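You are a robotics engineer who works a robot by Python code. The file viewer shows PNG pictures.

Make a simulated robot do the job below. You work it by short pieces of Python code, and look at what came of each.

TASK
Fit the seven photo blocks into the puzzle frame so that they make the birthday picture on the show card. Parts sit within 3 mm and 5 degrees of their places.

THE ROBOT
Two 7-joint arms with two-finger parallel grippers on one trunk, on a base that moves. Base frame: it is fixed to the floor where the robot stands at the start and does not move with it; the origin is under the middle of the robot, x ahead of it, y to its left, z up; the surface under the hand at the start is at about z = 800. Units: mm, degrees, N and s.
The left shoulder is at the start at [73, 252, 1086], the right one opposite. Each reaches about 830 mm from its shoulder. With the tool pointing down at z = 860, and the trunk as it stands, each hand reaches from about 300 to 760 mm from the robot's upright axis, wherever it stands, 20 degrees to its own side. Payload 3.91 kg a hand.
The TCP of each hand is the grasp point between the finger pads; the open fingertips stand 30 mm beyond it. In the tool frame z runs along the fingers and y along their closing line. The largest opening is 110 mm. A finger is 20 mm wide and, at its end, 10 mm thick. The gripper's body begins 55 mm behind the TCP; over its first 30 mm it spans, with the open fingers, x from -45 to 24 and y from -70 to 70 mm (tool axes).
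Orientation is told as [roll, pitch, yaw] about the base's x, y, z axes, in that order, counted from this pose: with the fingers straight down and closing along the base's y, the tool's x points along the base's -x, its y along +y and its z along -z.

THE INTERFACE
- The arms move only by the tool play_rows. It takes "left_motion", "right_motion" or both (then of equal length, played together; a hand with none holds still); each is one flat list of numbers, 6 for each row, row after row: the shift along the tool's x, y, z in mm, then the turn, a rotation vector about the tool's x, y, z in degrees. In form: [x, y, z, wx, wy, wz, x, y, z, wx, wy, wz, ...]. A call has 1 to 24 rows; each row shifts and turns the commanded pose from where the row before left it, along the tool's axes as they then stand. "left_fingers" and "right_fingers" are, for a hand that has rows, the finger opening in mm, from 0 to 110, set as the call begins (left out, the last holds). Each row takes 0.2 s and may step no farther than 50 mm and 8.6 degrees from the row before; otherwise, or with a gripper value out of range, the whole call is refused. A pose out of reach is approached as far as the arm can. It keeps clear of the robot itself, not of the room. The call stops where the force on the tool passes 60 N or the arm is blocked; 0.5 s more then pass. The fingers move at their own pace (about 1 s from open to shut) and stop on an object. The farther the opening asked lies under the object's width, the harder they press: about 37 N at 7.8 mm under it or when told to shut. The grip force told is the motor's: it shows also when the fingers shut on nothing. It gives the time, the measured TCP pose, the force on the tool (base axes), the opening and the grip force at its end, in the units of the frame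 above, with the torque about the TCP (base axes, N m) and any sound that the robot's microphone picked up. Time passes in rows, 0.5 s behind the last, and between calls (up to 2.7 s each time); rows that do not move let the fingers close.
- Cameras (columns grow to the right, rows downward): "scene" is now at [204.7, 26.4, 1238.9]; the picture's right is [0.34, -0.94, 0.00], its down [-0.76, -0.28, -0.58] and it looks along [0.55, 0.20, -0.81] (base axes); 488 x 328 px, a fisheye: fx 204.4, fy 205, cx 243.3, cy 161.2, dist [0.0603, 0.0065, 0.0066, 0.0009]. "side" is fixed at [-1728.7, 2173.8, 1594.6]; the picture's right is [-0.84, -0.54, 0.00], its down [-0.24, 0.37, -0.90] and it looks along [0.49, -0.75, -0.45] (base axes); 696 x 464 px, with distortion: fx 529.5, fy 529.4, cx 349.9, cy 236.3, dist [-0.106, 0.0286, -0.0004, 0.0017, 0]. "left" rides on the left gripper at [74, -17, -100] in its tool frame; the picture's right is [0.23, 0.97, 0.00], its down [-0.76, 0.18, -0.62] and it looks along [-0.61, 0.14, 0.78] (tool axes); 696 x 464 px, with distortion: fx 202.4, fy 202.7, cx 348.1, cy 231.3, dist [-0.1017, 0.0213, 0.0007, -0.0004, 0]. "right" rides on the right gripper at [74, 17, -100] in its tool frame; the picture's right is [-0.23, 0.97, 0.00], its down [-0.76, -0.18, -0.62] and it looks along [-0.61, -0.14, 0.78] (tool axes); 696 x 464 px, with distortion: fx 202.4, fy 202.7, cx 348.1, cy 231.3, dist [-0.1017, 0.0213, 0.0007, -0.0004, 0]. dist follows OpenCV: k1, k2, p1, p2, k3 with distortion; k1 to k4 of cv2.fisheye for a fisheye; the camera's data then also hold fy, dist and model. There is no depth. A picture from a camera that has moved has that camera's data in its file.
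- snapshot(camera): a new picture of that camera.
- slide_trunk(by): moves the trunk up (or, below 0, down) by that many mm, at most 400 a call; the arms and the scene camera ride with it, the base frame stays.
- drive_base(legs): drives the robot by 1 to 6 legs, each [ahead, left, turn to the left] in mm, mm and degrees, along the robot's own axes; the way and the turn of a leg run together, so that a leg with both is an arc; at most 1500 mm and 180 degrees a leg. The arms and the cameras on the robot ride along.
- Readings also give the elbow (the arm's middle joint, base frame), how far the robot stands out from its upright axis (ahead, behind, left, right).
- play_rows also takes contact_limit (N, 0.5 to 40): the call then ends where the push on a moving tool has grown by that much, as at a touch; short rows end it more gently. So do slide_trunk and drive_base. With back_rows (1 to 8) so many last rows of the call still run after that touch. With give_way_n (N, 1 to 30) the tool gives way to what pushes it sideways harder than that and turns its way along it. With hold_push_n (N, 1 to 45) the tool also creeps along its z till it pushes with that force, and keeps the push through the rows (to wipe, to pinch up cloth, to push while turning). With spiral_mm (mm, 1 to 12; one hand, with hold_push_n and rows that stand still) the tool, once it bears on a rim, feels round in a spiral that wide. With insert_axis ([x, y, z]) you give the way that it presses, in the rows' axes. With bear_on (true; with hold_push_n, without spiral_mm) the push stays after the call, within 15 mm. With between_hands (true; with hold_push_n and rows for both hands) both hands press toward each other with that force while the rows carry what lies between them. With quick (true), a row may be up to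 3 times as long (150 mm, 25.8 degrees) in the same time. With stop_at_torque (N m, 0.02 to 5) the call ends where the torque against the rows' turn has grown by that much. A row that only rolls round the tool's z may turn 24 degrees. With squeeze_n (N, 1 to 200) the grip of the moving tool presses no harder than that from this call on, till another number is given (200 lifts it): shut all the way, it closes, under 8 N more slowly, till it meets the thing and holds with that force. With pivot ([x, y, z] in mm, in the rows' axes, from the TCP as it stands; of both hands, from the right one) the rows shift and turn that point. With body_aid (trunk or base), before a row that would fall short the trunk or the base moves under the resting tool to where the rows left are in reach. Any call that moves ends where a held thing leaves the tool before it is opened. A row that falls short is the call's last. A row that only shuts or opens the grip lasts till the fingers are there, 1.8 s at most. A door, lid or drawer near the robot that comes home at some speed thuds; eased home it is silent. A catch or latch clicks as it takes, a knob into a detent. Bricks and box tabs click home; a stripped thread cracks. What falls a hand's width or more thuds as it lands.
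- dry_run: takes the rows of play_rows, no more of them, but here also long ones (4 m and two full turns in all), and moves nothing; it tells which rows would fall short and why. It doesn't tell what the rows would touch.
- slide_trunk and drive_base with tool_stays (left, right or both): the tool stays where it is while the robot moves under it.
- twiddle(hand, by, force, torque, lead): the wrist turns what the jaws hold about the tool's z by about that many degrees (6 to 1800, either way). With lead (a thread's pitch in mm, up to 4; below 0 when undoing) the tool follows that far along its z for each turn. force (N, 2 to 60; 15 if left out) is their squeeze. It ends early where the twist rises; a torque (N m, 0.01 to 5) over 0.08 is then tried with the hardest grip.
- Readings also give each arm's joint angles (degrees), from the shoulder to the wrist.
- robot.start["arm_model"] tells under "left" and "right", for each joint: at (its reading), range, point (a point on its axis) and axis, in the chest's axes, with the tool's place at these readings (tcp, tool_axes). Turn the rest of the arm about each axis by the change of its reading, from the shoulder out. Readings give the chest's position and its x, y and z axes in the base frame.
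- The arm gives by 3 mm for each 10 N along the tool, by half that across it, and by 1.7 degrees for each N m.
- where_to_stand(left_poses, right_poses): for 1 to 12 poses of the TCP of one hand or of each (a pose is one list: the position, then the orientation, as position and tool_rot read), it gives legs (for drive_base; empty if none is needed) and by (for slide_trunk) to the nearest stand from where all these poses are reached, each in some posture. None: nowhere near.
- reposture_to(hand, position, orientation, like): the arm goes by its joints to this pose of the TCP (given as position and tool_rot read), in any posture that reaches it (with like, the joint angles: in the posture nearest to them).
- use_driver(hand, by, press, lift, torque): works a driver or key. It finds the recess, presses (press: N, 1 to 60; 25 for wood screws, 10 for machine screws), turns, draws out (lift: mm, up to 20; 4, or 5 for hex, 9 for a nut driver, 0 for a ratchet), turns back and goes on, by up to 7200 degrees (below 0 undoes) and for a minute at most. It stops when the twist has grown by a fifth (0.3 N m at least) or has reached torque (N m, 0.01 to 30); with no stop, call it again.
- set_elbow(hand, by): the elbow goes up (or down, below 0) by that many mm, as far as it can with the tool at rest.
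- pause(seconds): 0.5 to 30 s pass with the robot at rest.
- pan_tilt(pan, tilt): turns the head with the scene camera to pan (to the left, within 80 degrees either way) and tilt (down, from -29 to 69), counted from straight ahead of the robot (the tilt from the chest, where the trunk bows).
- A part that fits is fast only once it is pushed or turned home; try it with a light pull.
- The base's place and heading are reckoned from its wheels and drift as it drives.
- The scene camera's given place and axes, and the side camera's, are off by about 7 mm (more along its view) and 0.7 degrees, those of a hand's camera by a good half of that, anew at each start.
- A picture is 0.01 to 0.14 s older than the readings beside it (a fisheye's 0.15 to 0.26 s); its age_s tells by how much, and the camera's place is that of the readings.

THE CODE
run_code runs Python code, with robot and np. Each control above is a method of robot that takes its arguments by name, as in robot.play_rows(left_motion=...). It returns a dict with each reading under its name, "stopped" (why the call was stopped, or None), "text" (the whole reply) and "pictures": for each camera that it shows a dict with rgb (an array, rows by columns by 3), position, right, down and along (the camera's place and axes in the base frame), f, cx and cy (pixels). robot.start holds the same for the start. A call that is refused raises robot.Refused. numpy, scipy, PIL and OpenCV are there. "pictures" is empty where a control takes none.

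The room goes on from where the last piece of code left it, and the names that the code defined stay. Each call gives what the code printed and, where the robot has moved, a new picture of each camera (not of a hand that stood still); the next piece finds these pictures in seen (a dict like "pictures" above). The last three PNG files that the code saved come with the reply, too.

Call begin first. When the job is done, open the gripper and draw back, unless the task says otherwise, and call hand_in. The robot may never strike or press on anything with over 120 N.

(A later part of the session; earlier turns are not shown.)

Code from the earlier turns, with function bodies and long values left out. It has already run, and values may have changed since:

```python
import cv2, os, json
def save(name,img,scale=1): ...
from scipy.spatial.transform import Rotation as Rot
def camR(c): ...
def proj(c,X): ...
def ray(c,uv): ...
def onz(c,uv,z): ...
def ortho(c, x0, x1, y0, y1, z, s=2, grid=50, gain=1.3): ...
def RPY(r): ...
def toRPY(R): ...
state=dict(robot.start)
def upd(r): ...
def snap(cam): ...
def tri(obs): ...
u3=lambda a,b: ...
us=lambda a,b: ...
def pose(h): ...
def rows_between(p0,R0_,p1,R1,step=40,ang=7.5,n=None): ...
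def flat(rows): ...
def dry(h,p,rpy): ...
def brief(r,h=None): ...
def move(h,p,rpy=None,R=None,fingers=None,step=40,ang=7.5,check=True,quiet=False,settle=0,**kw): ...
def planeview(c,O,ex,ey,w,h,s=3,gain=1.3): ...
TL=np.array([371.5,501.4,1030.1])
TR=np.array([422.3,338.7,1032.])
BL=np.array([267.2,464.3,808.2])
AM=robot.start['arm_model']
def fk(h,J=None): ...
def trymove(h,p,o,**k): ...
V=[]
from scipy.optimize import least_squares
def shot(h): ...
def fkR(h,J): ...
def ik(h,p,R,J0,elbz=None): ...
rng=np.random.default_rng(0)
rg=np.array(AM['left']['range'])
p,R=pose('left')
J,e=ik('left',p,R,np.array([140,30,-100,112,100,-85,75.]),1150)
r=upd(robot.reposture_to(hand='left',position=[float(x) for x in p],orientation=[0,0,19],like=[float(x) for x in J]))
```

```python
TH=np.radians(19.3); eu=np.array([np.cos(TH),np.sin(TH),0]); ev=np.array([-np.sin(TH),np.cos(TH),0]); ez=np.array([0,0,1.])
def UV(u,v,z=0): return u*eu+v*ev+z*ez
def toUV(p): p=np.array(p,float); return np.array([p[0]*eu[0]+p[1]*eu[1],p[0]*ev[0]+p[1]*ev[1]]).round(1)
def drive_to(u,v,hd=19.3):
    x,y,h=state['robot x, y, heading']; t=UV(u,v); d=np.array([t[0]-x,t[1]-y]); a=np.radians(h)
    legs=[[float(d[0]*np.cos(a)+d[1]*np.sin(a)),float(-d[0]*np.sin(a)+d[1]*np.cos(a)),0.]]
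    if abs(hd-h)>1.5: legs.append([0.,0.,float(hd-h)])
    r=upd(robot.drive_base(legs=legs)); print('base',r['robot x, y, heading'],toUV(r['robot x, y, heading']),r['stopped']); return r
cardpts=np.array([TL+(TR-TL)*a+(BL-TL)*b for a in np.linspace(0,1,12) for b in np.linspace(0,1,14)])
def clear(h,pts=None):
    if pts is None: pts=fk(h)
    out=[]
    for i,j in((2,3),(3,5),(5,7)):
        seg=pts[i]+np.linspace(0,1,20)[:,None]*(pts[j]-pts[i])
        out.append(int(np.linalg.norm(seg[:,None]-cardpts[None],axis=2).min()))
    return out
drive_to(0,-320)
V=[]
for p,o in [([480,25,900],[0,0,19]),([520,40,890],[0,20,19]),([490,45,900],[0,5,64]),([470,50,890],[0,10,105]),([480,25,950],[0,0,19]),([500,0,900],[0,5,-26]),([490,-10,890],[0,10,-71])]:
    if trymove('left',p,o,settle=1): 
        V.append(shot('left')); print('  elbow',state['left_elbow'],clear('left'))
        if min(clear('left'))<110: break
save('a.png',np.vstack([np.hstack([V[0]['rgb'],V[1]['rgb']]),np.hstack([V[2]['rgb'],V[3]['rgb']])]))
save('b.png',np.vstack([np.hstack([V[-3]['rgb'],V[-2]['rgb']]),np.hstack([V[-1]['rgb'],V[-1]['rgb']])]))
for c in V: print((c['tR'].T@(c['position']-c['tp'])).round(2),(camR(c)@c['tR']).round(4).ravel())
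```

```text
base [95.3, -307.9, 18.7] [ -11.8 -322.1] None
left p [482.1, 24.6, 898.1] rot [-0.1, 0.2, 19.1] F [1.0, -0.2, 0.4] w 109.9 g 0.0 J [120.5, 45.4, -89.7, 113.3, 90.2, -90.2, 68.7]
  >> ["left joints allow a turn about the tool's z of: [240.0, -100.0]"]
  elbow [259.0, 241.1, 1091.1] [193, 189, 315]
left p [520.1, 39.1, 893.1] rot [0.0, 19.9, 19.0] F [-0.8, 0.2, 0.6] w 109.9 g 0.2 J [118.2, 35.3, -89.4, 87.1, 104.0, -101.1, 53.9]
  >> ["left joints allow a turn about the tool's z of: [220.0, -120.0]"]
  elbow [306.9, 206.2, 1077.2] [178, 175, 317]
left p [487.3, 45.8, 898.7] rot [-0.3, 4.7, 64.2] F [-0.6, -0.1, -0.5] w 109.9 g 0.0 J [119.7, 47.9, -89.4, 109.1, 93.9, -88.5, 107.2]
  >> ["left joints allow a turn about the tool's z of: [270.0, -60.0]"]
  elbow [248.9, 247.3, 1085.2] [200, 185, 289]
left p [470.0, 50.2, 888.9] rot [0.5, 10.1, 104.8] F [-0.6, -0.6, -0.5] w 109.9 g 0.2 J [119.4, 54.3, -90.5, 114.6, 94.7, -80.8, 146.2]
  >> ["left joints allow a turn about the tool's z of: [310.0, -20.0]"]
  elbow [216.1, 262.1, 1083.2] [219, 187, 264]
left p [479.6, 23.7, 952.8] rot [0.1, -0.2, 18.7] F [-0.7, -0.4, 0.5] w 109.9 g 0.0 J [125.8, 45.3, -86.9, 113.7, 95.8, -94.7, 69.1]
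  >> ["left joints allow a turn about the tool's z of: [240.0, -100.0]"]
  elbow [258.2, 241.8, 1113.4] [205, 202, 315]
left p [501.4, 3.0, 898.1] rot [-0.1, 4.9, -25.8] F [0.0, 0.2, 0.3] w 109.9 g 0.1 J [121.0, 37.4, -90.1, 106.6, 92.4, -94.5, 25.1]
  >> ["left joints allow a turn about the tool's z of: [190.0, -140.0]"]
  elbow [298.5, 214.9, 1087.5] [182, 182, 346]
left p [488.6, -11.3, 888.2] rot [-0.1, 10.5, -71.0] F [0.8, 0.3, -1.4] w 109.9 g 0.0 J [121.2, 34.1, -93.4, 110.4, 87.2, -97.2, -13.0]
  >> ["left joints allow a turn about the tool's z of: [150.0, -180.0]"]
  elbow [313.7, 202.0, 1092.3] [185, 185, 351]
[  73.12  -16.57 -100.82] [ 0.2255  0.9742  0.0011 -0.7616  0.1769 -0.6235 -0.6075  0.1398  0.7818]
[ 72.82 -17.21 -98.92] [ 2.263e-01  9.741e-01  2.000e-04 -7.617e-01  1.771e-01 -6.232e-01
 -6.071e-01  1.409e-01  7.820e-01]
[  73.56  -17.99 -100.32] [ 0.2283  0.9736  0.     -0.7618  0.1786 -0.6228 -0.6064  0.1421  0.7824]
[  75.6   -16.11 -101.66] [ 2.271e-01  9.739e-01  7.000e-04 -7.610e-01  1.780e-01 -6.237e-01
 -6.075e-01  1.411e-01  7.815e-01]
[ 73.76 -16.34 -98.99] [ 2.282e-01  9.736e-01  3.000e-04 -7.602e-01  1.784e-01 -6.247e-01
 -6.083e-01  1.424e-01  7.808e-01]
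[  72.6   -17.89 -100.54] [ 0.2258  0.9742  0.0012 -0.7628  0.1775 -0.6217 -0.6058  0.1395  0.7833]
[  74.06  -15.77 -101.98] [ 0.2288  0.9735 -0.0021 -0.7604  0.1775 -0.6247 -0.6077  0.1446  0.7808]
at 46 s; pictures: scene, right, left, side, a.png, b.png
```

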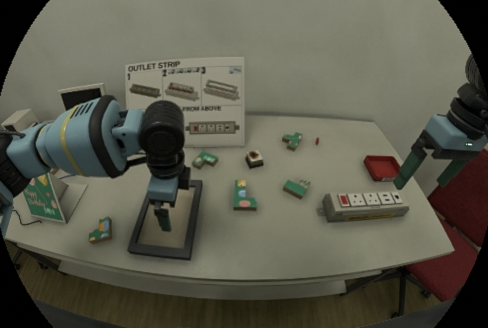

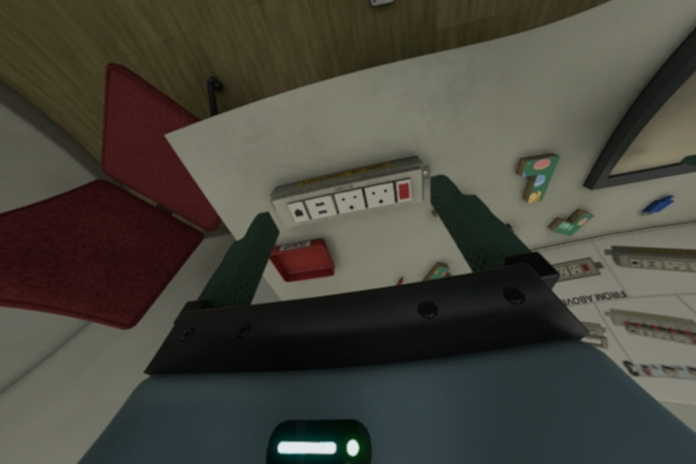

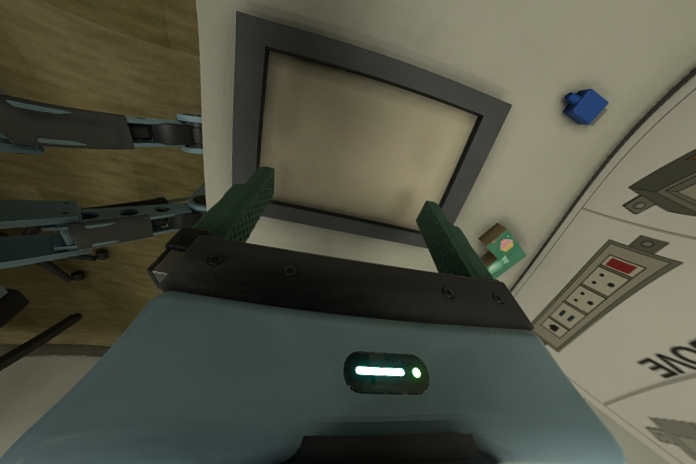

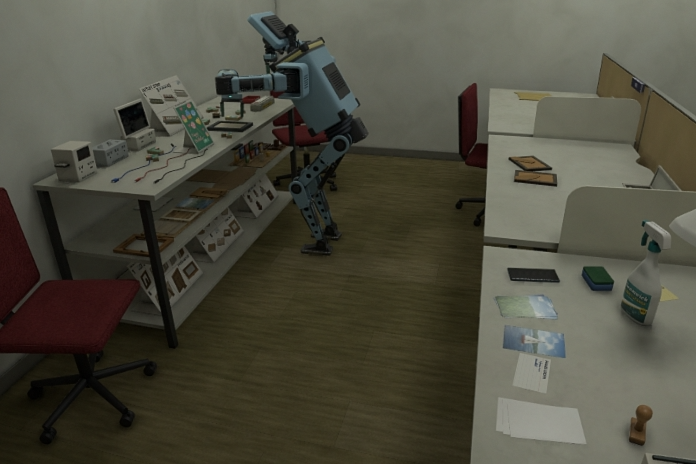

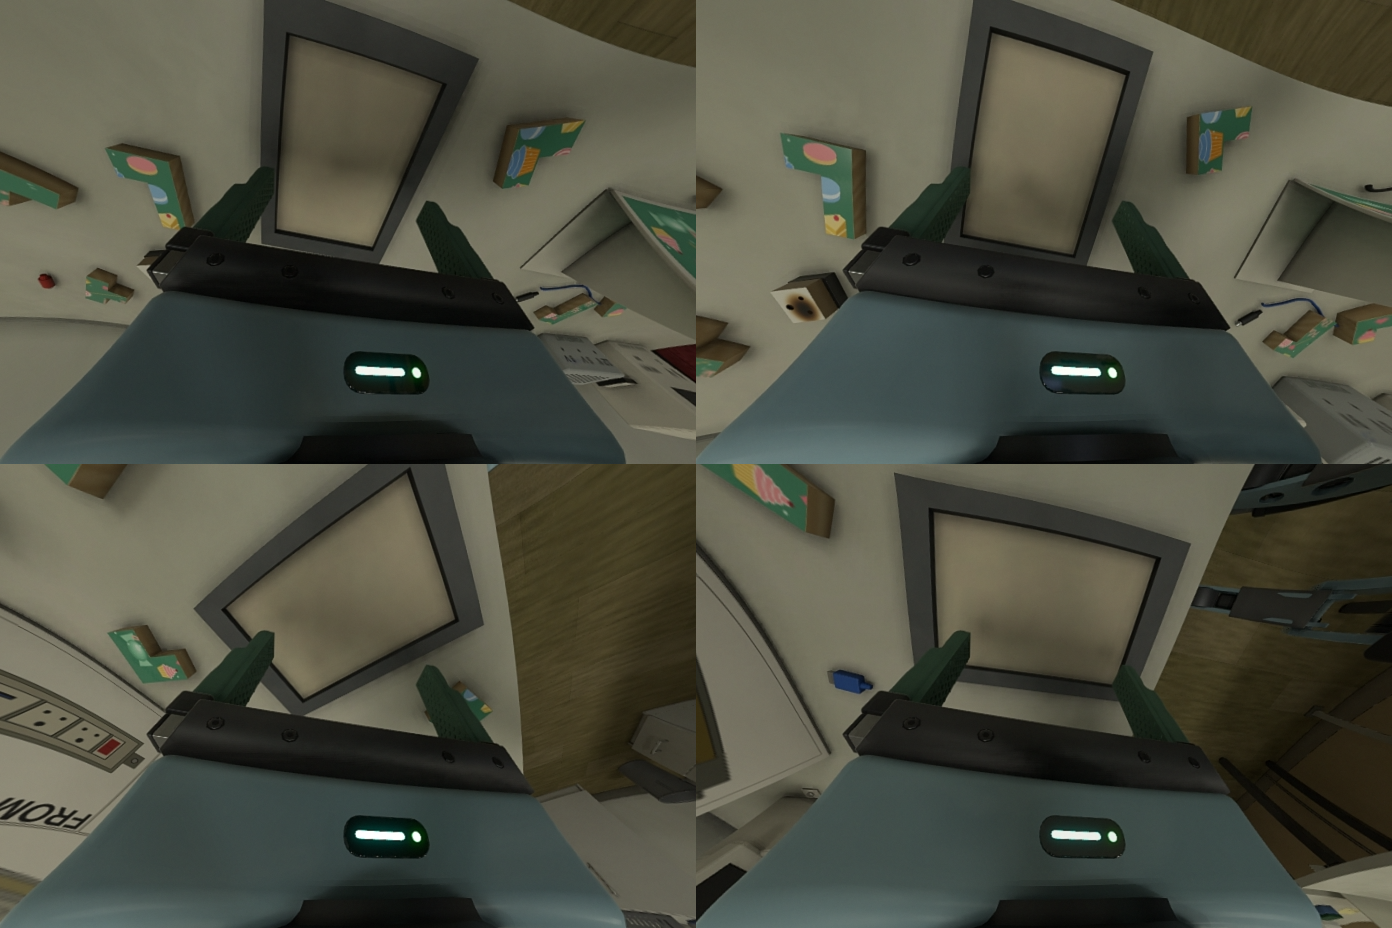

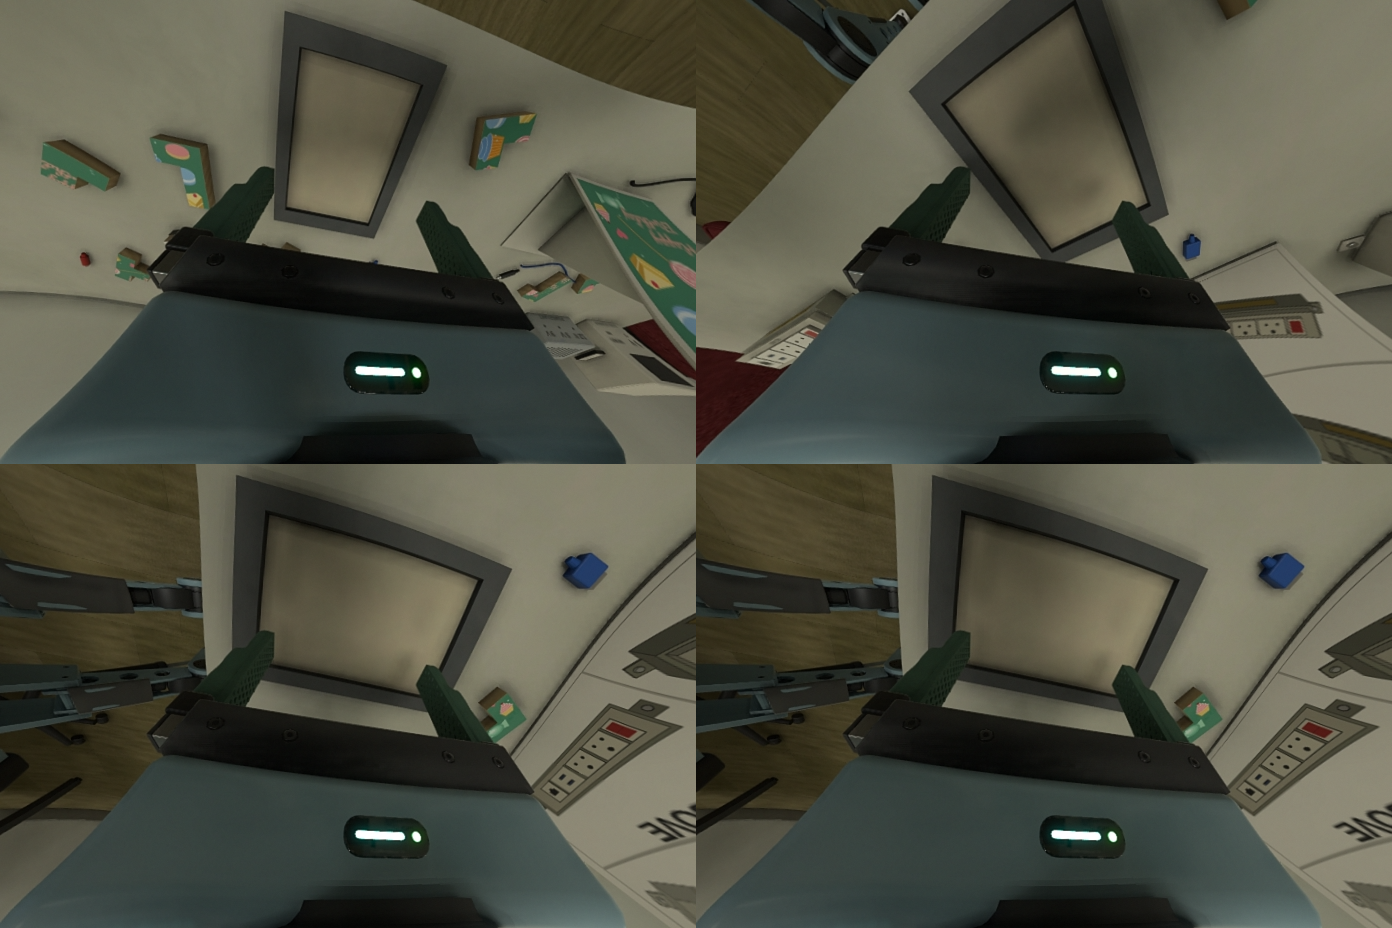

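```python
r=robot.snapshot(camera='left'); print(r.keys()); print(r['text']); print(r['pictures']['left']['position'],V[-1]['position'])
for i in range(3):
    r=upd(robot.pause(seconds=0.5)); c=shot('left'); print(r['clock'],r['left_position'],r['left_tool_rot'],c['position'],(c['tR'].T@(c['position']-c['tp'])).round(2),(camR(c)@c['tR']).round(4).ravel())
```

```text
dict_keys(['stopped', 'text', 'taken', 'pictures'])
taken
[ 456.2   34.9 1002. ] [ 456.2   34.9 1002. ]
46.3 [488.7, -11.4, 888.3] [0.0, 10.4, -70.8] [ 456.2   34.7 1002. ] [  73.86  -15.53 -102.04] [ 0.2282  0.9736 -0.001  -0.7614  0.1779 -0.6233 -0.6067  0.143   0.7819]
46.8 [488.7, -11.4, 888.3] [0.0, 10.4, -70.8] [ 456.2   34.7 1002. ] [  73.86  -15.53 -102.04] [ 0.2287  0.9735 -0.001  -0.7613  0.1783 -0.6234 -0.6067  0.1433  0.7818]
47.3 [488.7, -11.4, 888.3] [0.0, 10.4, -70.8] [ 456.1   34.7 1002. ] [  73.89  -15.63 -102.04] [ 0.2288  0.9735 -0.001  -0.7612  0.1784 -0.6234 -0.6067  0.1433  0.7818]
at 47 s; pictures: scene, side
```

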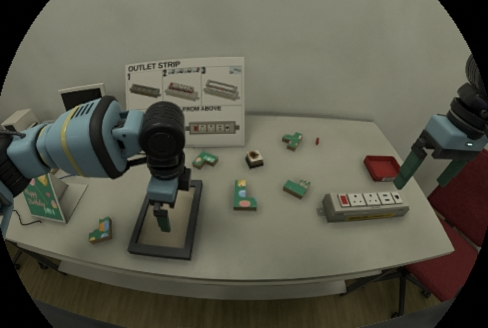

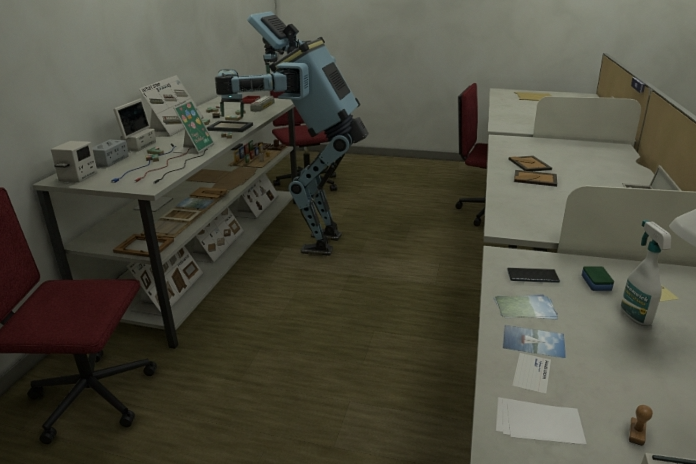

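```python
from scipy.ndimage import map_coordinates, gaussian_filter
MOUNT={'left':(np.array([74,-17,-100.]),np.array([[0.2283,0.9736,0],[-0.7615,0.1786,-0.6231],[-0.6066,0.1423,0.7822]]))}
print(np.mean([c['tR'].T@(c['position']-c['tp']) for c in V],0))
def adj(c,d):
    # d: shift(3, mm, camera axes), rot (3, deg, camera axes)
    R=camR(c); U,_,Wt=np.linalg.svd(R); R=U@Wt
    o=dict(c); o['position']=np.array(c['position'])+R.T@d[:3]
    R2=Rot.from_rotvec(np.radians(d[3:6])).as_matrix()@R
    o['right'],o['down'],o['along']=R2
    return o
def gmask(w=110):
    m=np.ones((464,696),np.uint8)
    cv2.fillPoly(m,[np.array([(0,463),(140,290),(140,255),(178,222),(360,252),(505,276),(540,325),(695,440),(695,463)])],0)
    if w>105:
        cv2.fillPoly(m,[np.array([(188,230),(230,180),(258,162),(279,163),(279,200),(250,248)])],0)
        cv2.fillPoly(m,[np.array([(412,222),(422,197),(438,198),(468,228),(500,285),(435,280)])],0)
    return m
def rect(cx,cy,yaw,a,b,z):
    e1=np.array([np.cos(np.radians(yaw)),np.sin(np.radians(yaw)),0]);e2=np.array([-e1[1],e1[0],0])
    return np.array([np.array([cx,cy,z])+s*a*e1+t*b*e2 for s,t in((1,1),(-1,1),(-1,-1),(1,-1))])
def frame_pts(f,n=24):
    cx,cy,yaw,a,b,w,zt,zf=f; Pn=[];Tn=[];Nn=[];K=[]
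    for k,(aa,bb,z) in enumerate([(a+w,b+w,zt),(a,b,zt),(a,b,zf)]):
        q=rect(cx,cy,yaw,aa,bb,z)
        for i in range(4):
            t=np.linspace(.06,.94,n)[:,None];d=q[(i+1)%4]-q[i]
            Pn.append(q[i]+t*d);d=d/np.linalg.norm(d);Tn.append(np.tile(d,(n,1)));Nn.append(np.tile([d[1],-d[0],0],(n,1)));K+= [k]*n
    return np.vstack(Pn),np.vstack(Tn),np.vstack(Nn),np.array(K)
def search(c,img,Pn,Tn,Nn,pol,rad,mask=None,thr=2.0):
    # strongest step along the outward normal Nn, of sign pol
    uv=proj(c,Pn);t=proj(c,Pn+Tn*.5)-uv;t/=np.maximum(np.linalg.norm(t,axis=1,keepdims=True),1e-9)
    nn=np.c_[t[:,1],-t[:,0]];sg=np.sign(((proj(c,Pn+Nn*.5)-uv)*nn).sum(1));nn*=sg[:,None]
    s=np.arange(-rad-1,rad+1.01,.25);prof=0
    for o in(-1.5,-.75,0,.75,1.5):
        q=uv[:,None]+s[None,:,None]*nn[:,None]+o*t[:,None]
        prof=prof+map_coordinates(img,[q[...,1],q[...,0]],order=3,mode='nearest')/5
    g=(prof[:,4:]-prof[:,:-4])*np.asarray(pol).reshape(-1,1);s2=s[2:-2]
    i=g.argmax(1);ok=(i>0)&(i<len(s2)-1);i=np.clip(i,1,len(s2)-2);r=np.arange(len(i))
    den=g[r,i-1]-2*g[r,i]+g[r,i+1];off=s2[i]+.25*.5*(g[r,i-1]-g[r,i+1])/np.where(np.abs(den)<1e-9,-1,den)
    m=uv+off[:,None]*nn;ok&=g[r,i]>thr
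    H,W=img.shape;ok&=(m[:,0]>3)&(m[:,0]<W-4)&(m[:,1]>3)&(m[:,1]<H-4)
    if mask is not None: ok&=mask[np.clip(m[:,1].round().astype(int),0,H-1),np.clip(m[:,0].round().astype(int),0,W-1)]>0
    return m,nn,ok
def gray(c): return gaussian_filter(c['rgb'].astype(float).mean(2),.5)
def drawpts(im,uv,s,col,off=(0,0)):
    for u,v in uv:
        if -50<u<2000 and -50<v<2000: cv2.circle(im,(int(round((u-off[0]+.5)*s-.5)),int(round((v-off[1]+.5)*s-.5))),1,col,-1)
f0=np.array([483,25,18.5,91,61,18,815,806.])
save('a.png',np.hstack([ortho(V[0],330,640,-120,170,815,2.4),ortho(V[6],330,640,-120,170,815,2.4)]))
save('b.png',np.hstack([ortho(V[3],330,640,-120,170,815,2.4),ortho(V[4],330,640,-120,170,815,2.4)]))
```

```text
[  73.64553984  -16.83988659 -100.46029381]
at 47 s; pictures: a.png, b.png
```

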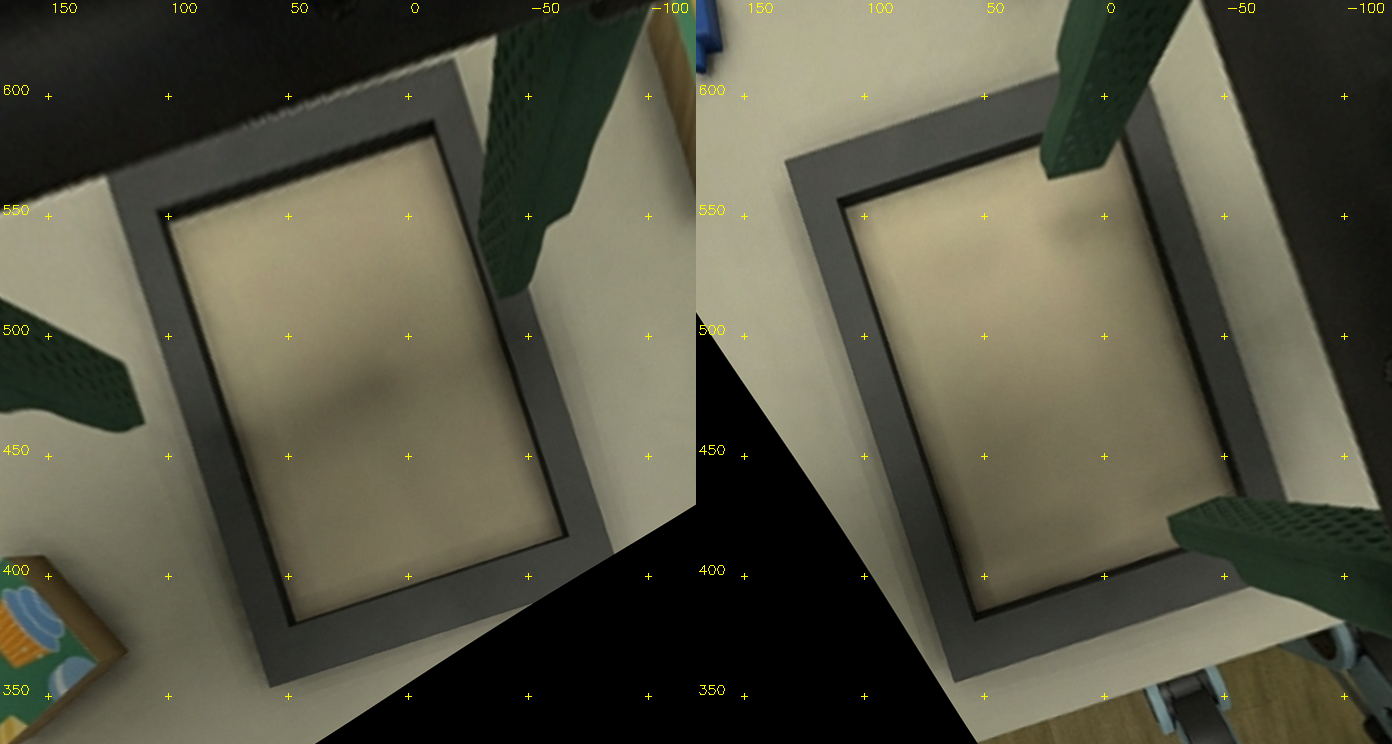

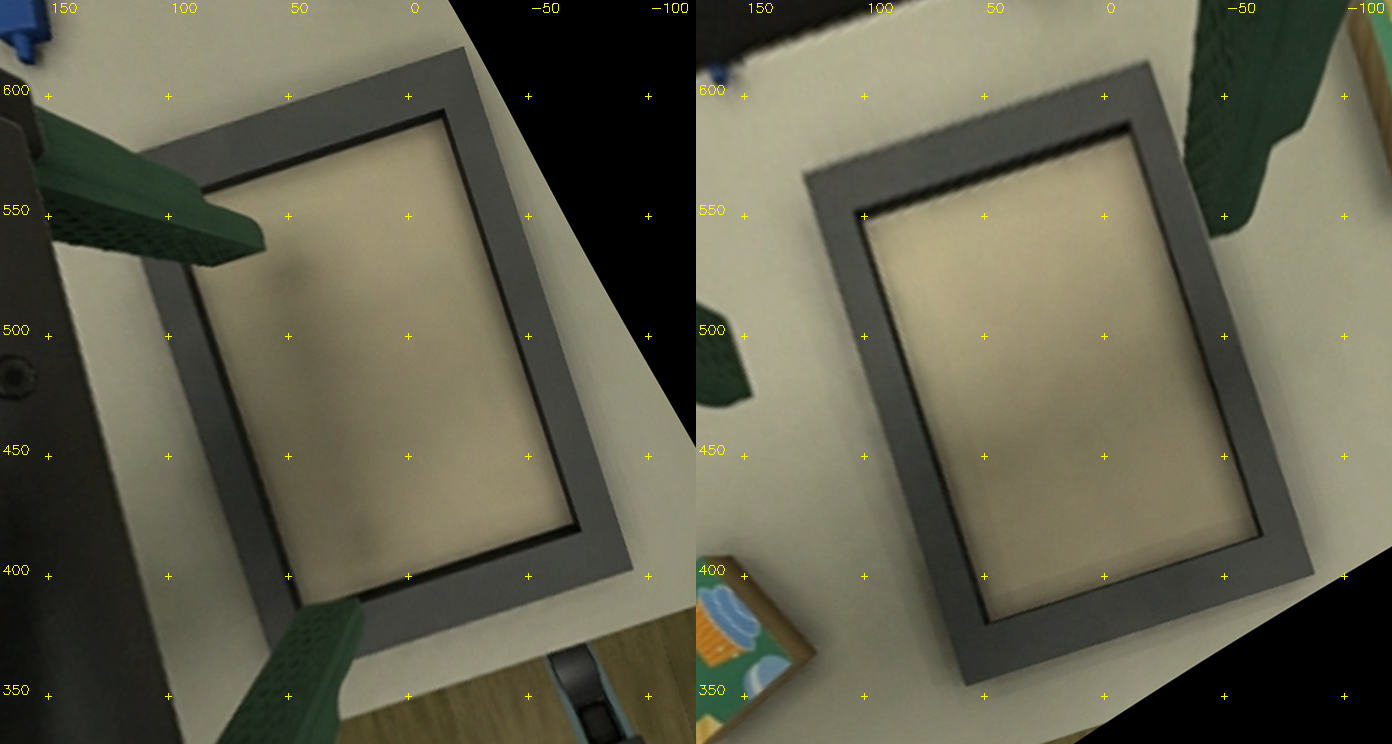

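```python
GM=gmask()
def frame_obs(c,f,rad,kinds=(0,1,2),mask=GM,n=24):
    Pn,Tn,Nn,K=frame_pts(f,n); pol=np.array([1,1,-1])[K]
    m,nn,ok=search(c,gray(c),Pn,Tn,Nn,pol,rad,mask)
    side=((np.array(c['position'])-Pn)*Nn).sum(1)
    ok&=side<-15
    ok&=np.isin(K,kinds)
    return m,nn,ok
def calib(Vs,f,d,dv,rad,kinds,sig=(0.3,0.05)):
    obs=[frame_obs(adj(c,d+dv[i]),f,rad,kinds) for i,c in enumerate(Vs)]
    def res(x):
        ff=x[:8];dd=x[8:14];dvv=x[14:].reshape(-1,6);Pn=frame_pts(ff)[0];o=[]
        for i,c in enumerate(Vs):
            m,nn,ok=obs[i];o.append(((proj(adj(c,dd+dvv[i]),Pn[ok])-m[ok])*nn[ok]).sum(1))
        o.append((dvv/np.r_[[sig[0]]*3,[sig[1]]*3]).ravel()*.3);o.append(dd/np.r_[[4]*3,[.5]*3]*.3);o.append((ff-f)*.003)
        return np.concatenate(o)
    s=least_squares(res,np.r_[f,d,dv.ravel()],loss='soft_l1',f_scale=.4)
    n=sum(o[2].sum() for o in obs);print('n',n,'med',np.median(np.abs(s.fun[:n])).round(3),'rms',np.sqrt(np.mean(s.fun[:n]**2)).round(3))
    return s.x[:8],s.x[8:14],s.x[14:].reshape(-1,6)
f=np.array([486,21,18.3,91,61,20,815,806.]);d=np.zeros(6);dv=np.zeros((len(V),6))
for rad,k in[(9,(0,2)),(4,(0,2)),(2.5,(0,1,2)),(2,(0,1,2))]:
    f,d,dv=calib(V,f,d,dv,rad,k,(1,.15)); print(f.round(2),d.round(2))
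print(dv.round(2))
def overlay(c,Pn,box=(200,0,520,260),s=4,col=(255,0,0)):
    im=cv2.resize(np.clip(c['rgb'][box[1]:box[3],box[0]:box[2]]*1.4,0,255).astype(np.uint8),None,fx=s,fy=s,interpolation=cv2.INTER_CUBIC)
    drawpts(im,proj(c,Pn),s,col,box[:2]);return im
save('a.png',overlay(adj(V[6],d+dv[6]),frame_pts(f)[0]))
```

```text
n 1062 med 0.613 rms 2.017
[486.75  17.75  16.87  90.58  59.09  13.08 823.86 805.43] [-1.94  0.87  7.38 -0.27  0.45 -1.15]
n 1047 med 0.457 rms 1.121
[487.02  17.96  16.73  85.07  55.67  11.11 831.36 811.87] [-1.62 -0.18 13.04  0.05  0.53 -1.2 ]
n 1102 med 0.393 rms 1.014
[486.96  17.47  15.45  86.31  56.18  12.72 828.53 812.75] [-0.   -1.84  9.39  0.72  1.29 -2.29]
n 1235 med 0.199 rms 1.001
[487.47  18.7   15.27  94.12  60.91  15.34 815.7  804.29] [ 0.92  0.24  3.21  0.55  1.4  -2.29]
[[-0.67  0.58 -0.79 -0.17  0.02  0.06]
 [ 2.59  2.02 -0.26  0.03  0.81  0.  ]
 [ 0.85  0.35 -0.88 -0.24 -0.06 -0.12]
 [ 0.65 -1.74  1.22  0.34 -0.02 -0.06]
 [-2.43  6.11  2.34 -1.26 -0.14  0.02]
 [-3.79 -4.24 -2.48  0.2  -0.15 -0.04]
 [ 0.67 -1.32  1.35  0.33  0.24  0.08]]
at 47 s; pictures: a.png
```

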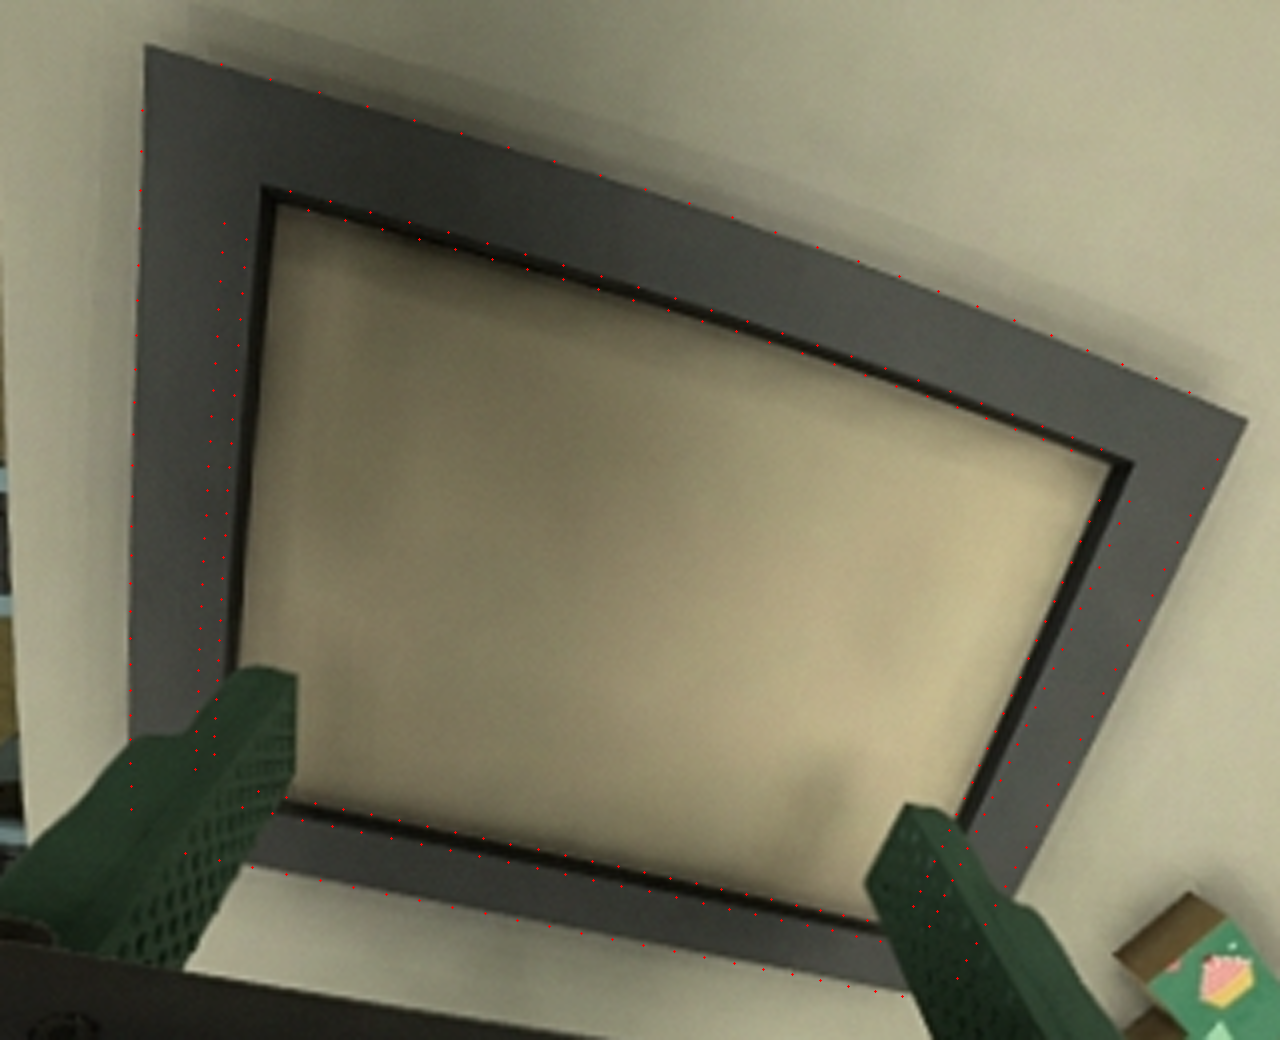

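```python
def o2p(c,col,row,x1=640,y1=170,s=2.4,z=815): return proj(c,np.array([x1-(row+.5)/s,y1-(col+.5)/s,z]))
# corner order: far-left, near-left, near-right, far-right ; kind 0 outer, 1 inner top
pts=[(0,0,0,106,176),(0,0,1,270,688),(0,0,3,455,58),(0,1,0,156,211),(0,1,1,289,627),(0,1,2,569,537),(0,1,3,434,120),
(6,0,0,784-696,160),(6,0,1,955-696,682),(6,1,0,837-696,200),(6,1,1,974-696,621),
(3,0,2,633,569),(3,0,3,464,46),(3,1,2,581,531),(3,1,3,445,109),
(4,0,0,803-696,174),(4,0,1,966-696,686),(4,0,2,1314-696,574),(4,0,3,1149-696,60),(4,1,0,853-696,211),(4,1,1,986-696,625),(4,1,2,1263-696,536),(4,1,3,1130-696,120)]
def res(x):
    ff=x[:8];dd=x[8:];o=[]
    for v,k,i,cc,rr in pts:
        w=ff[5]*(k==0);X=rect(ff[0],ff[1],ff[2],ff[3]+w,ff[4]+w,ff[6])[i]
        o+=list(proj(adj(V[v],dd),X)-o2p(V[v],cc,rr))
    return np.r_[o,dd/np.r_[[4]*3,[.5]*3]*.5,ff[7]-ff[6]+9]
s=least_squares(res,np.r_[486,21,18.3,91,61,20,815,806,np.zeros(6)]);print(s.x.round(2),np.sqrt(np.mean(s.fun**2)))
f=s.x[:8];d=s.x[8:];dv=np.zeros((len(V),6))
for rad,k in[(4,(0,2)),(2.5,(0,1,2)),(2,(0,1,2))]:
    f,d,dv=calib(V,f,d,dv,rad,k,(1,.15)); print(f.round(2),d.round(2))
print(dv.round(2))
save('a.png',overlay(adj(V[6],d+dv[6]),frame_pts(f)[0]))
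```

```text
[ 4.8771e+02  1.9210e+01  1.8140e+01  9.0070e+01  5.7830e+01  1.7850e+01
  8.2175e+02  8.1275e+02 -6.2000e-01  2.7400e+00  2.0500e+00  4.1000e-01
  1.9000e-01  3.0000e-01] 1.6533616244347544
n 1080 med 0.579 rms 2.021
[486.87  17.48  17.    89.19  58.3   12.64 824.31 805.72] [-2.18  0.63  9.81 -0.39  0.36 -1.04]
n 1273 med 0.409 rms 1.061
[486.54  17.81  16.05  89.17  57.95  14.42 823.58 810.67] [ 0.41 -1.56  4.84  0.66  1.07 -1.58]
n 1376 med 0.285 rms 0.929
[486.9   18.34  16.41  89.69  58.43  14.84 820.85 810.44] [ 1.29 -2.11  4.73  0.8   0.96 -1.18]
[[ 0.11 -0.25 -2.23  0.16  0.31  0.12]
 [ 5.18  0.69 -1.1  -0.    1.59  0.07]
 [ 0.08  1.32 -0.27 -0.21 -0.2  -0.2 ]
 [ 0.64 -2.28  0.89  0.87 -0.08 -0.15]
 [-3.58  8.81  6.06 -1.74 -0.25  0.01]
 [-3.8  -0.9  -0.61 -0.15 -0.15 -0.05]
 [ 0.57 -1.11  1.48  0.81  0.36  0.08]]
at 47 s; pictures: a.png
```

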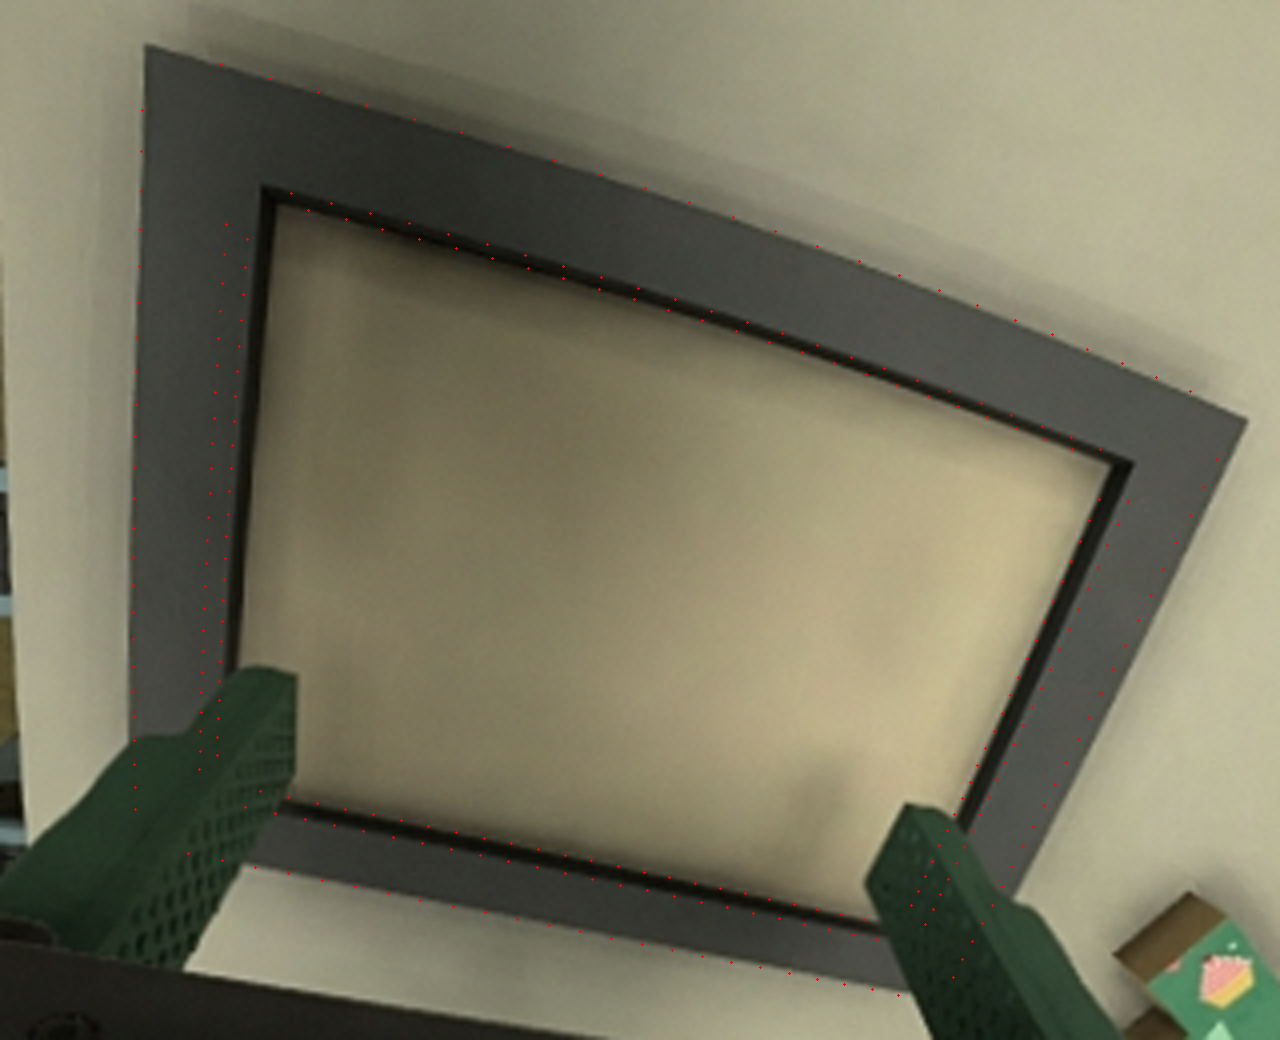

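```python
def frame_pts(f,n=24):
    cx,cy,yaw,a,b,w,zt,zf,w2=f; Pn=[];Tn=[];Nn=[];K=[]
    for k,(aa,bb,z) in enumerate([(a+w,b+w2,zt),(a,b,zt),(a,b,zf)]):
        q=rect(cx,cy,yaw,aa,bb,z)
        for i in range(4):
            t=np.linspace(.06,.94,n)[:,None];dd=q[(i+1)%4]-q[i]
            Pn.append(q[i]+t*dd);dd=dd/np.linalg.norm(dd);Tn.append(np.tile(dd,(n,1)));Nn.append(np.tile([dd[1],-dd[0],0],(n,1)));K+= [k]*n
    return np.vstack(Pn),np.vstack(Tn),np.vstack(Nn),np.array(K)
def calib(Vs,f,d,dv,rad,kinds,sig=(0.3,0.05)):
    obs=[frame_obs(adj(c,d+dv[i]),f,rad,kinds) for i,c in enumerate(Vs)]
    def res(x):
        ff=x[:9];dd=x[9:15];dvv=x[15:].reshape(-1,6);Pn=frame_pts(ff)[0];o=[]
        for i,c in enumerate(Vs):
            m,nn,ok=obs[i];o.append(((proj(adj(c,dd+dvv[i]),Pn[ok])-m[ok])*nn[ok]).sum(1))
        pr=np.concatenate([(dvv/np.r_[[sig[0]]*3,[sig[1]]*3]).ravel()*.3,dd/np.r_[[4]*3,[.5]*3]*.3,(ff-f)*.003])
        o=np.concatenate(o); o=np.sign(o)*.4*np.sqrt(2*(np.sqrt(1+(o/.4)**2)-1))
        return np.r_[o,pr]
    s=least_squares(res,np.r_[f,d,dv.ravel()])
    n=sum(o[2].sum() for o in obs);print('n',n,'med',np.median(np.abs(s.fun[:n])).round(3),'rms',np.sqrt(np.mean(s.fun[:n]**2)).round(3))
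    return s.x[:9],s.x[9:15],s.x[15:].reshape(-1,6)
np.set_printoptions(suppress=True,linewidth=160)
def res(x):
    ff=x[:9];dd=x[9:];o=[]
    for v,k,i,cc,rr in pts:
        X=rect(ff[0],ff[1],ff[2],ff[3]+ff[5]*(k==0),ff[4]+ff[8]*(k==0),ff[6])[i]
        o+=list(proj(adj(V[v],dd),X)-o2p(V[v],cc,rr))
    return np.r_[o,dd/np.r_[[4]*3,[.5]*3]*.5,ff[7]-ff[6]+9]
s=least_squares(res,np.r_[486,21,18.3,91,61,20,815,806,15,np.zeros(6)]);print(s.x.round(2),np.sqrt(np.mean(s.fun**2)))
f=s.x[:9];d=s.x[9:];dv=np.zeros((len(V),6))
for rad,k in[(4,(0,2)),(2.5,(0,1,2)),(2,(0,1,2))]:
    f,d,dv=calib(V,f,d,dv,rad,k,(1,.15)); print(f.round(2),d.round(2))
print(dv.round(2))
save('a.png',overlay(adj(V[6],d+dv[6]),frame_pts(f)[0]))
```

```text
[487.66  19.18  17.73  88.17  58.82  20.88 821.26 812.26  14.94  -1.43   2.93   3.65   0.22   0.16  -0.11] 0.39573238983846387
n 1081 med 0.058 rms 0.1
[488.07  19.11  17.56  88.39  58.87  21.57 820.52 813.41  15.75] [-2.36  2.22  2.85  0.34  0.03 -0.46]
n 1640 med 0.114 rms 0.182
[488.19  19.11  17.63  88.9   59.33  20.93 820.71 812.05  15.16] [-2.52  2.52  3.13  0.25 -0.03 -0.41]
n 1638 med 0.115 rms 0.179
[488.2   19.11  17.63  88.9   59.33  20.94 820.69 812.04  15.17] [-2.53  2.52  3.14  0.25 -0.03 -0.41]
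[[-0.07  0.63 -0.34  0.02  0.03  0.04]
 [ 1.3   0.01 -0.58 -0.    0.    0.05]
 [ 0.    0.38 -0.03  0.03  0.   -0.05]
 [-0.57 -0.48  0.4  -0.09  0.03 -0.09]
 [-0.39 -0.14 -0.27  0.07  0.    0.14]
 [-0.46 -0.67  0.23  0.08 -0.14 -0.05]
 [ 0.02  0.41  0.78 -0.08  0.07 -0.09]]
at 47 s; pictures: a.png
```

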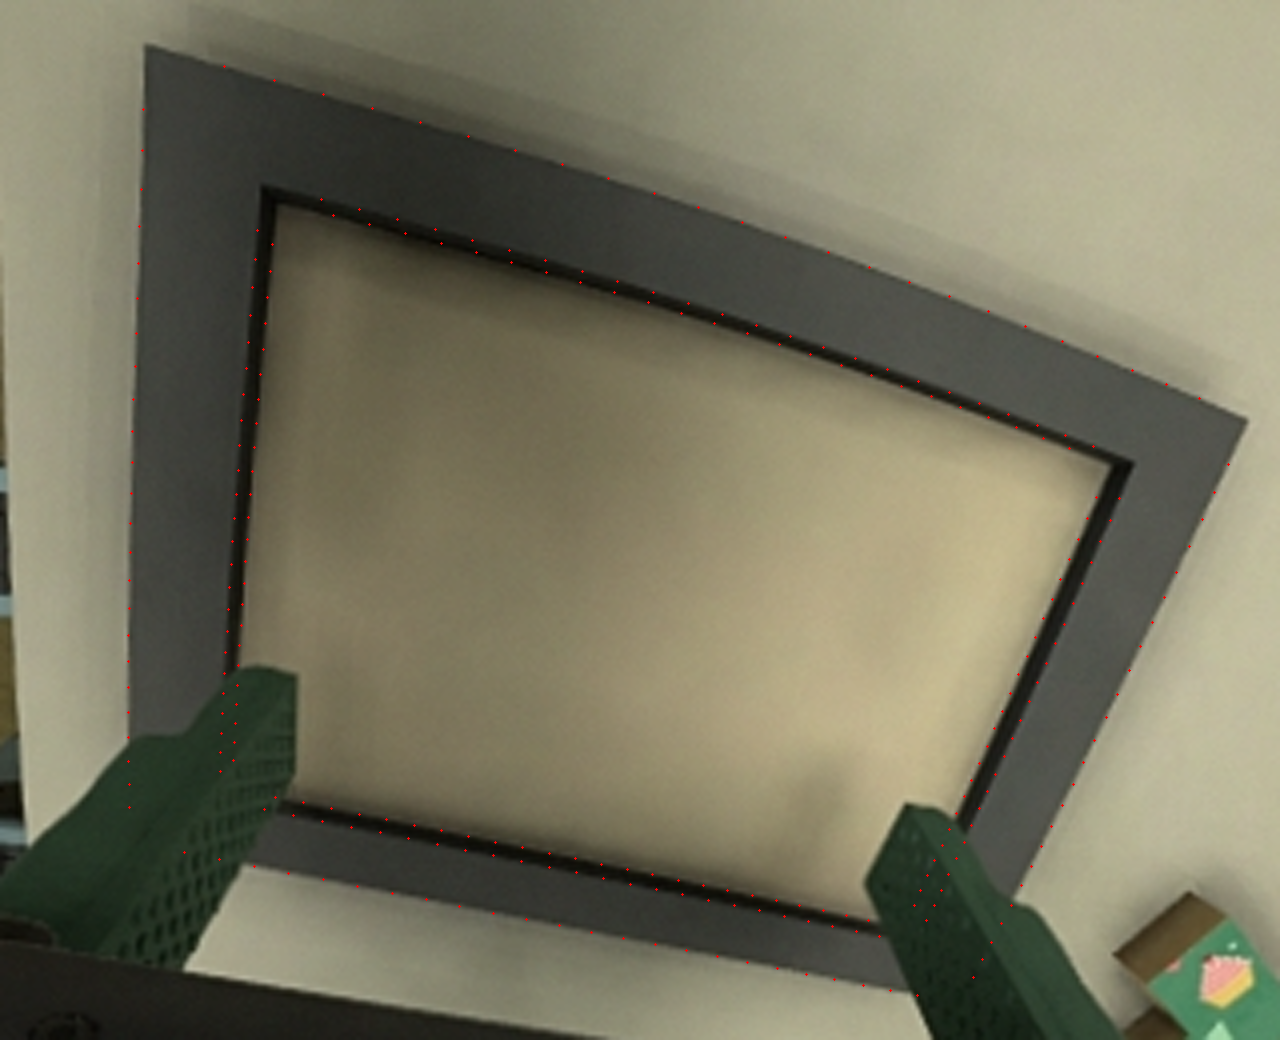

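```python
def touch(h,dist,lim=3,stepmm=2.0,**k):
    n=int(np.ceil(dist/stepmm)); p,R=pose(h); dd=R.T@np.array([0,0,-dist/n])
    r=upd(robot.play_rows(**{h+'_motion':flat([list(dd)+[0,0,0]]*n)},contact_limit=lim,**k)); brief(r,h); return r
r=move('left',[488,19,870],[0,0,18],fingers=0)
V.append(shot('left'))
r=move('left',[488,19,852],[0,0,18])
r=touch('left',24,3,1.0); r=upd(robot.pause(seconds=1)); brief(r,'left'); cT=shot('left'); print(cT['position'])
r=move('left',[488,19,875],[0,0,18])
r=move('left',[480,-115,875],[0,0,18])
r=move('left',[480,-115,846],[0,0,18])
r=touch('left',24,3,1.0); r=upd(robot.pause(seconds=1)); brief(r,'left'); cT2=shot('left'); print(cT2['position'])
r=move('left',[480,-115,880],[0,0,18])
save('a.png',cT['rgb'],2)
```

```text
left p [488.5, 18.6, 871.5] rot [0.1, 0.0, 17.9] F [-0.5, 0.2, 0.1] w 0.0 g 28.9 J [117.1, 43.8, -90.4, 112.3, 86.5, -88.3, 68.2]
  >> ["left joints allow a turn about the tool's z of: [240.0, -100.0]"]
left p [488.5, 18.8, 852.7] rot [0.1, 0.1, 17.8] F [-0.6, -0.4, 0.4] w 0.0 g 28.6 J [115.1, 43.7, -91.3, 111.9, 84.4, -86.8, 67.9]
  >> ["left joints allow a turn about the tool's z of: [240.0, -100.0]"]
left p [488.0, 19.2, 841.8] rot [0.1, 0.1, 17.8] F [1.0, -0.8, 0.1] w 0.0 g 28.6 J [114.0, 43.5, -91.6, 111.4, 83.2, -86.0, 67.7]
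STOPPED stopped in row 13 (left hand): the force on the tool changed by as much as was asked; the commanded pose now lies on the row's line, as far along as the tool got
  >> ["left joints allow a turn about the tool's z of: [240.0, -100.0]", "stopped in row 13 (left hand): the force on the tool changed by as much as was asked; the commanded pose now lies on the row's line, as far along as the tool got"]
left p [488.0, 19.3, 841.8] rot [0.1, 0.1, 17.8] F [0.0, -0.4, 0.8] w 0.0 g 29.2 J [114.0, 43.6, -91.6, 111.5, 83.2, -86.0, 67.7]
[423.9 -20.  942.2]
left p [486.7, 20.2, 870.9] rot [-0.5, -0.2, 18.3] F [0.4, -0.7, 0.0] w 0.0 g 28.9 J [116.3, 44.3, -89.2, 112.5, 86.4, -88.7, 68.1]
  >> ["left joints allow a turn about the tool's z of: [240.0, -100.0]"]
left p [480.2, -115.7, 880.2] rot [0.1, -0.2, 18.2] F [-0.1, 0.4, 0.5] w 0.0 g 28.8 J [116.2, 25.3, -88.8, 114.0, 85.9, -91.1, 88.5]
  >> ["left joints allow a turn about the tool's z of: [260.0, -80.0]"]
left p [479.0, -114.5, 843.9] rot [0.1, 0.3, 17.5] F [-0.2, -0.4, -0.1] w 0.0 g 29.0 J [114.1, 25.3, -92.3, 113.0, 82.9, -87.7, 87.3]
  >> ["left joints allow a turn about the tool's z of: [260.0, -80.0]"]
left p [479.9, -115.7, 830.3] rot [0.1, 0.3, 17.5] F [0.1, 0.7, 0.1] w 0.0 g 28.5 J [112.6, 25.1, -93.2, 112.5, 81.0, -86.8, 87.2]
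STOPPED stopped in row 18 (left hand): the force on the tool changed by as much as was asked; the commanded pose now lies on the row's line, as far along as the tool got
  >> ["left joints allow a turn about the tool's z of: [260.0, -90.0]", "stopped in row 18 (left hand): the force on the tool changed by as much as was asked; the commanded pose now lies on the row's line, as far along as the tool got"]
left p [479.9, -115.7, 830.3] rot [0.1, 0.3, 17.5] F [-0.1, -0.1, -0.4] w 0.0 g 28.9 J [112.6, 25.1, -93.2, 112.5, 81.1, -86.8, 87.2]
[ 415.3 -154.5  930.8]
left p [480.0, -112.8, 880.2] rot [0.0, -0.2, 18.1] F [-0.4, -0.6, -0.2] w 0.0 g 28.8 J [116.7, 25.6, -88.7, 114.0, 86.4, -91.0, 88.2]
  >> ["left joints allow a turn about the tool's z of: [260.0, -80.0]"]
at 63 s; pictures: scene, left, side, a.png
```

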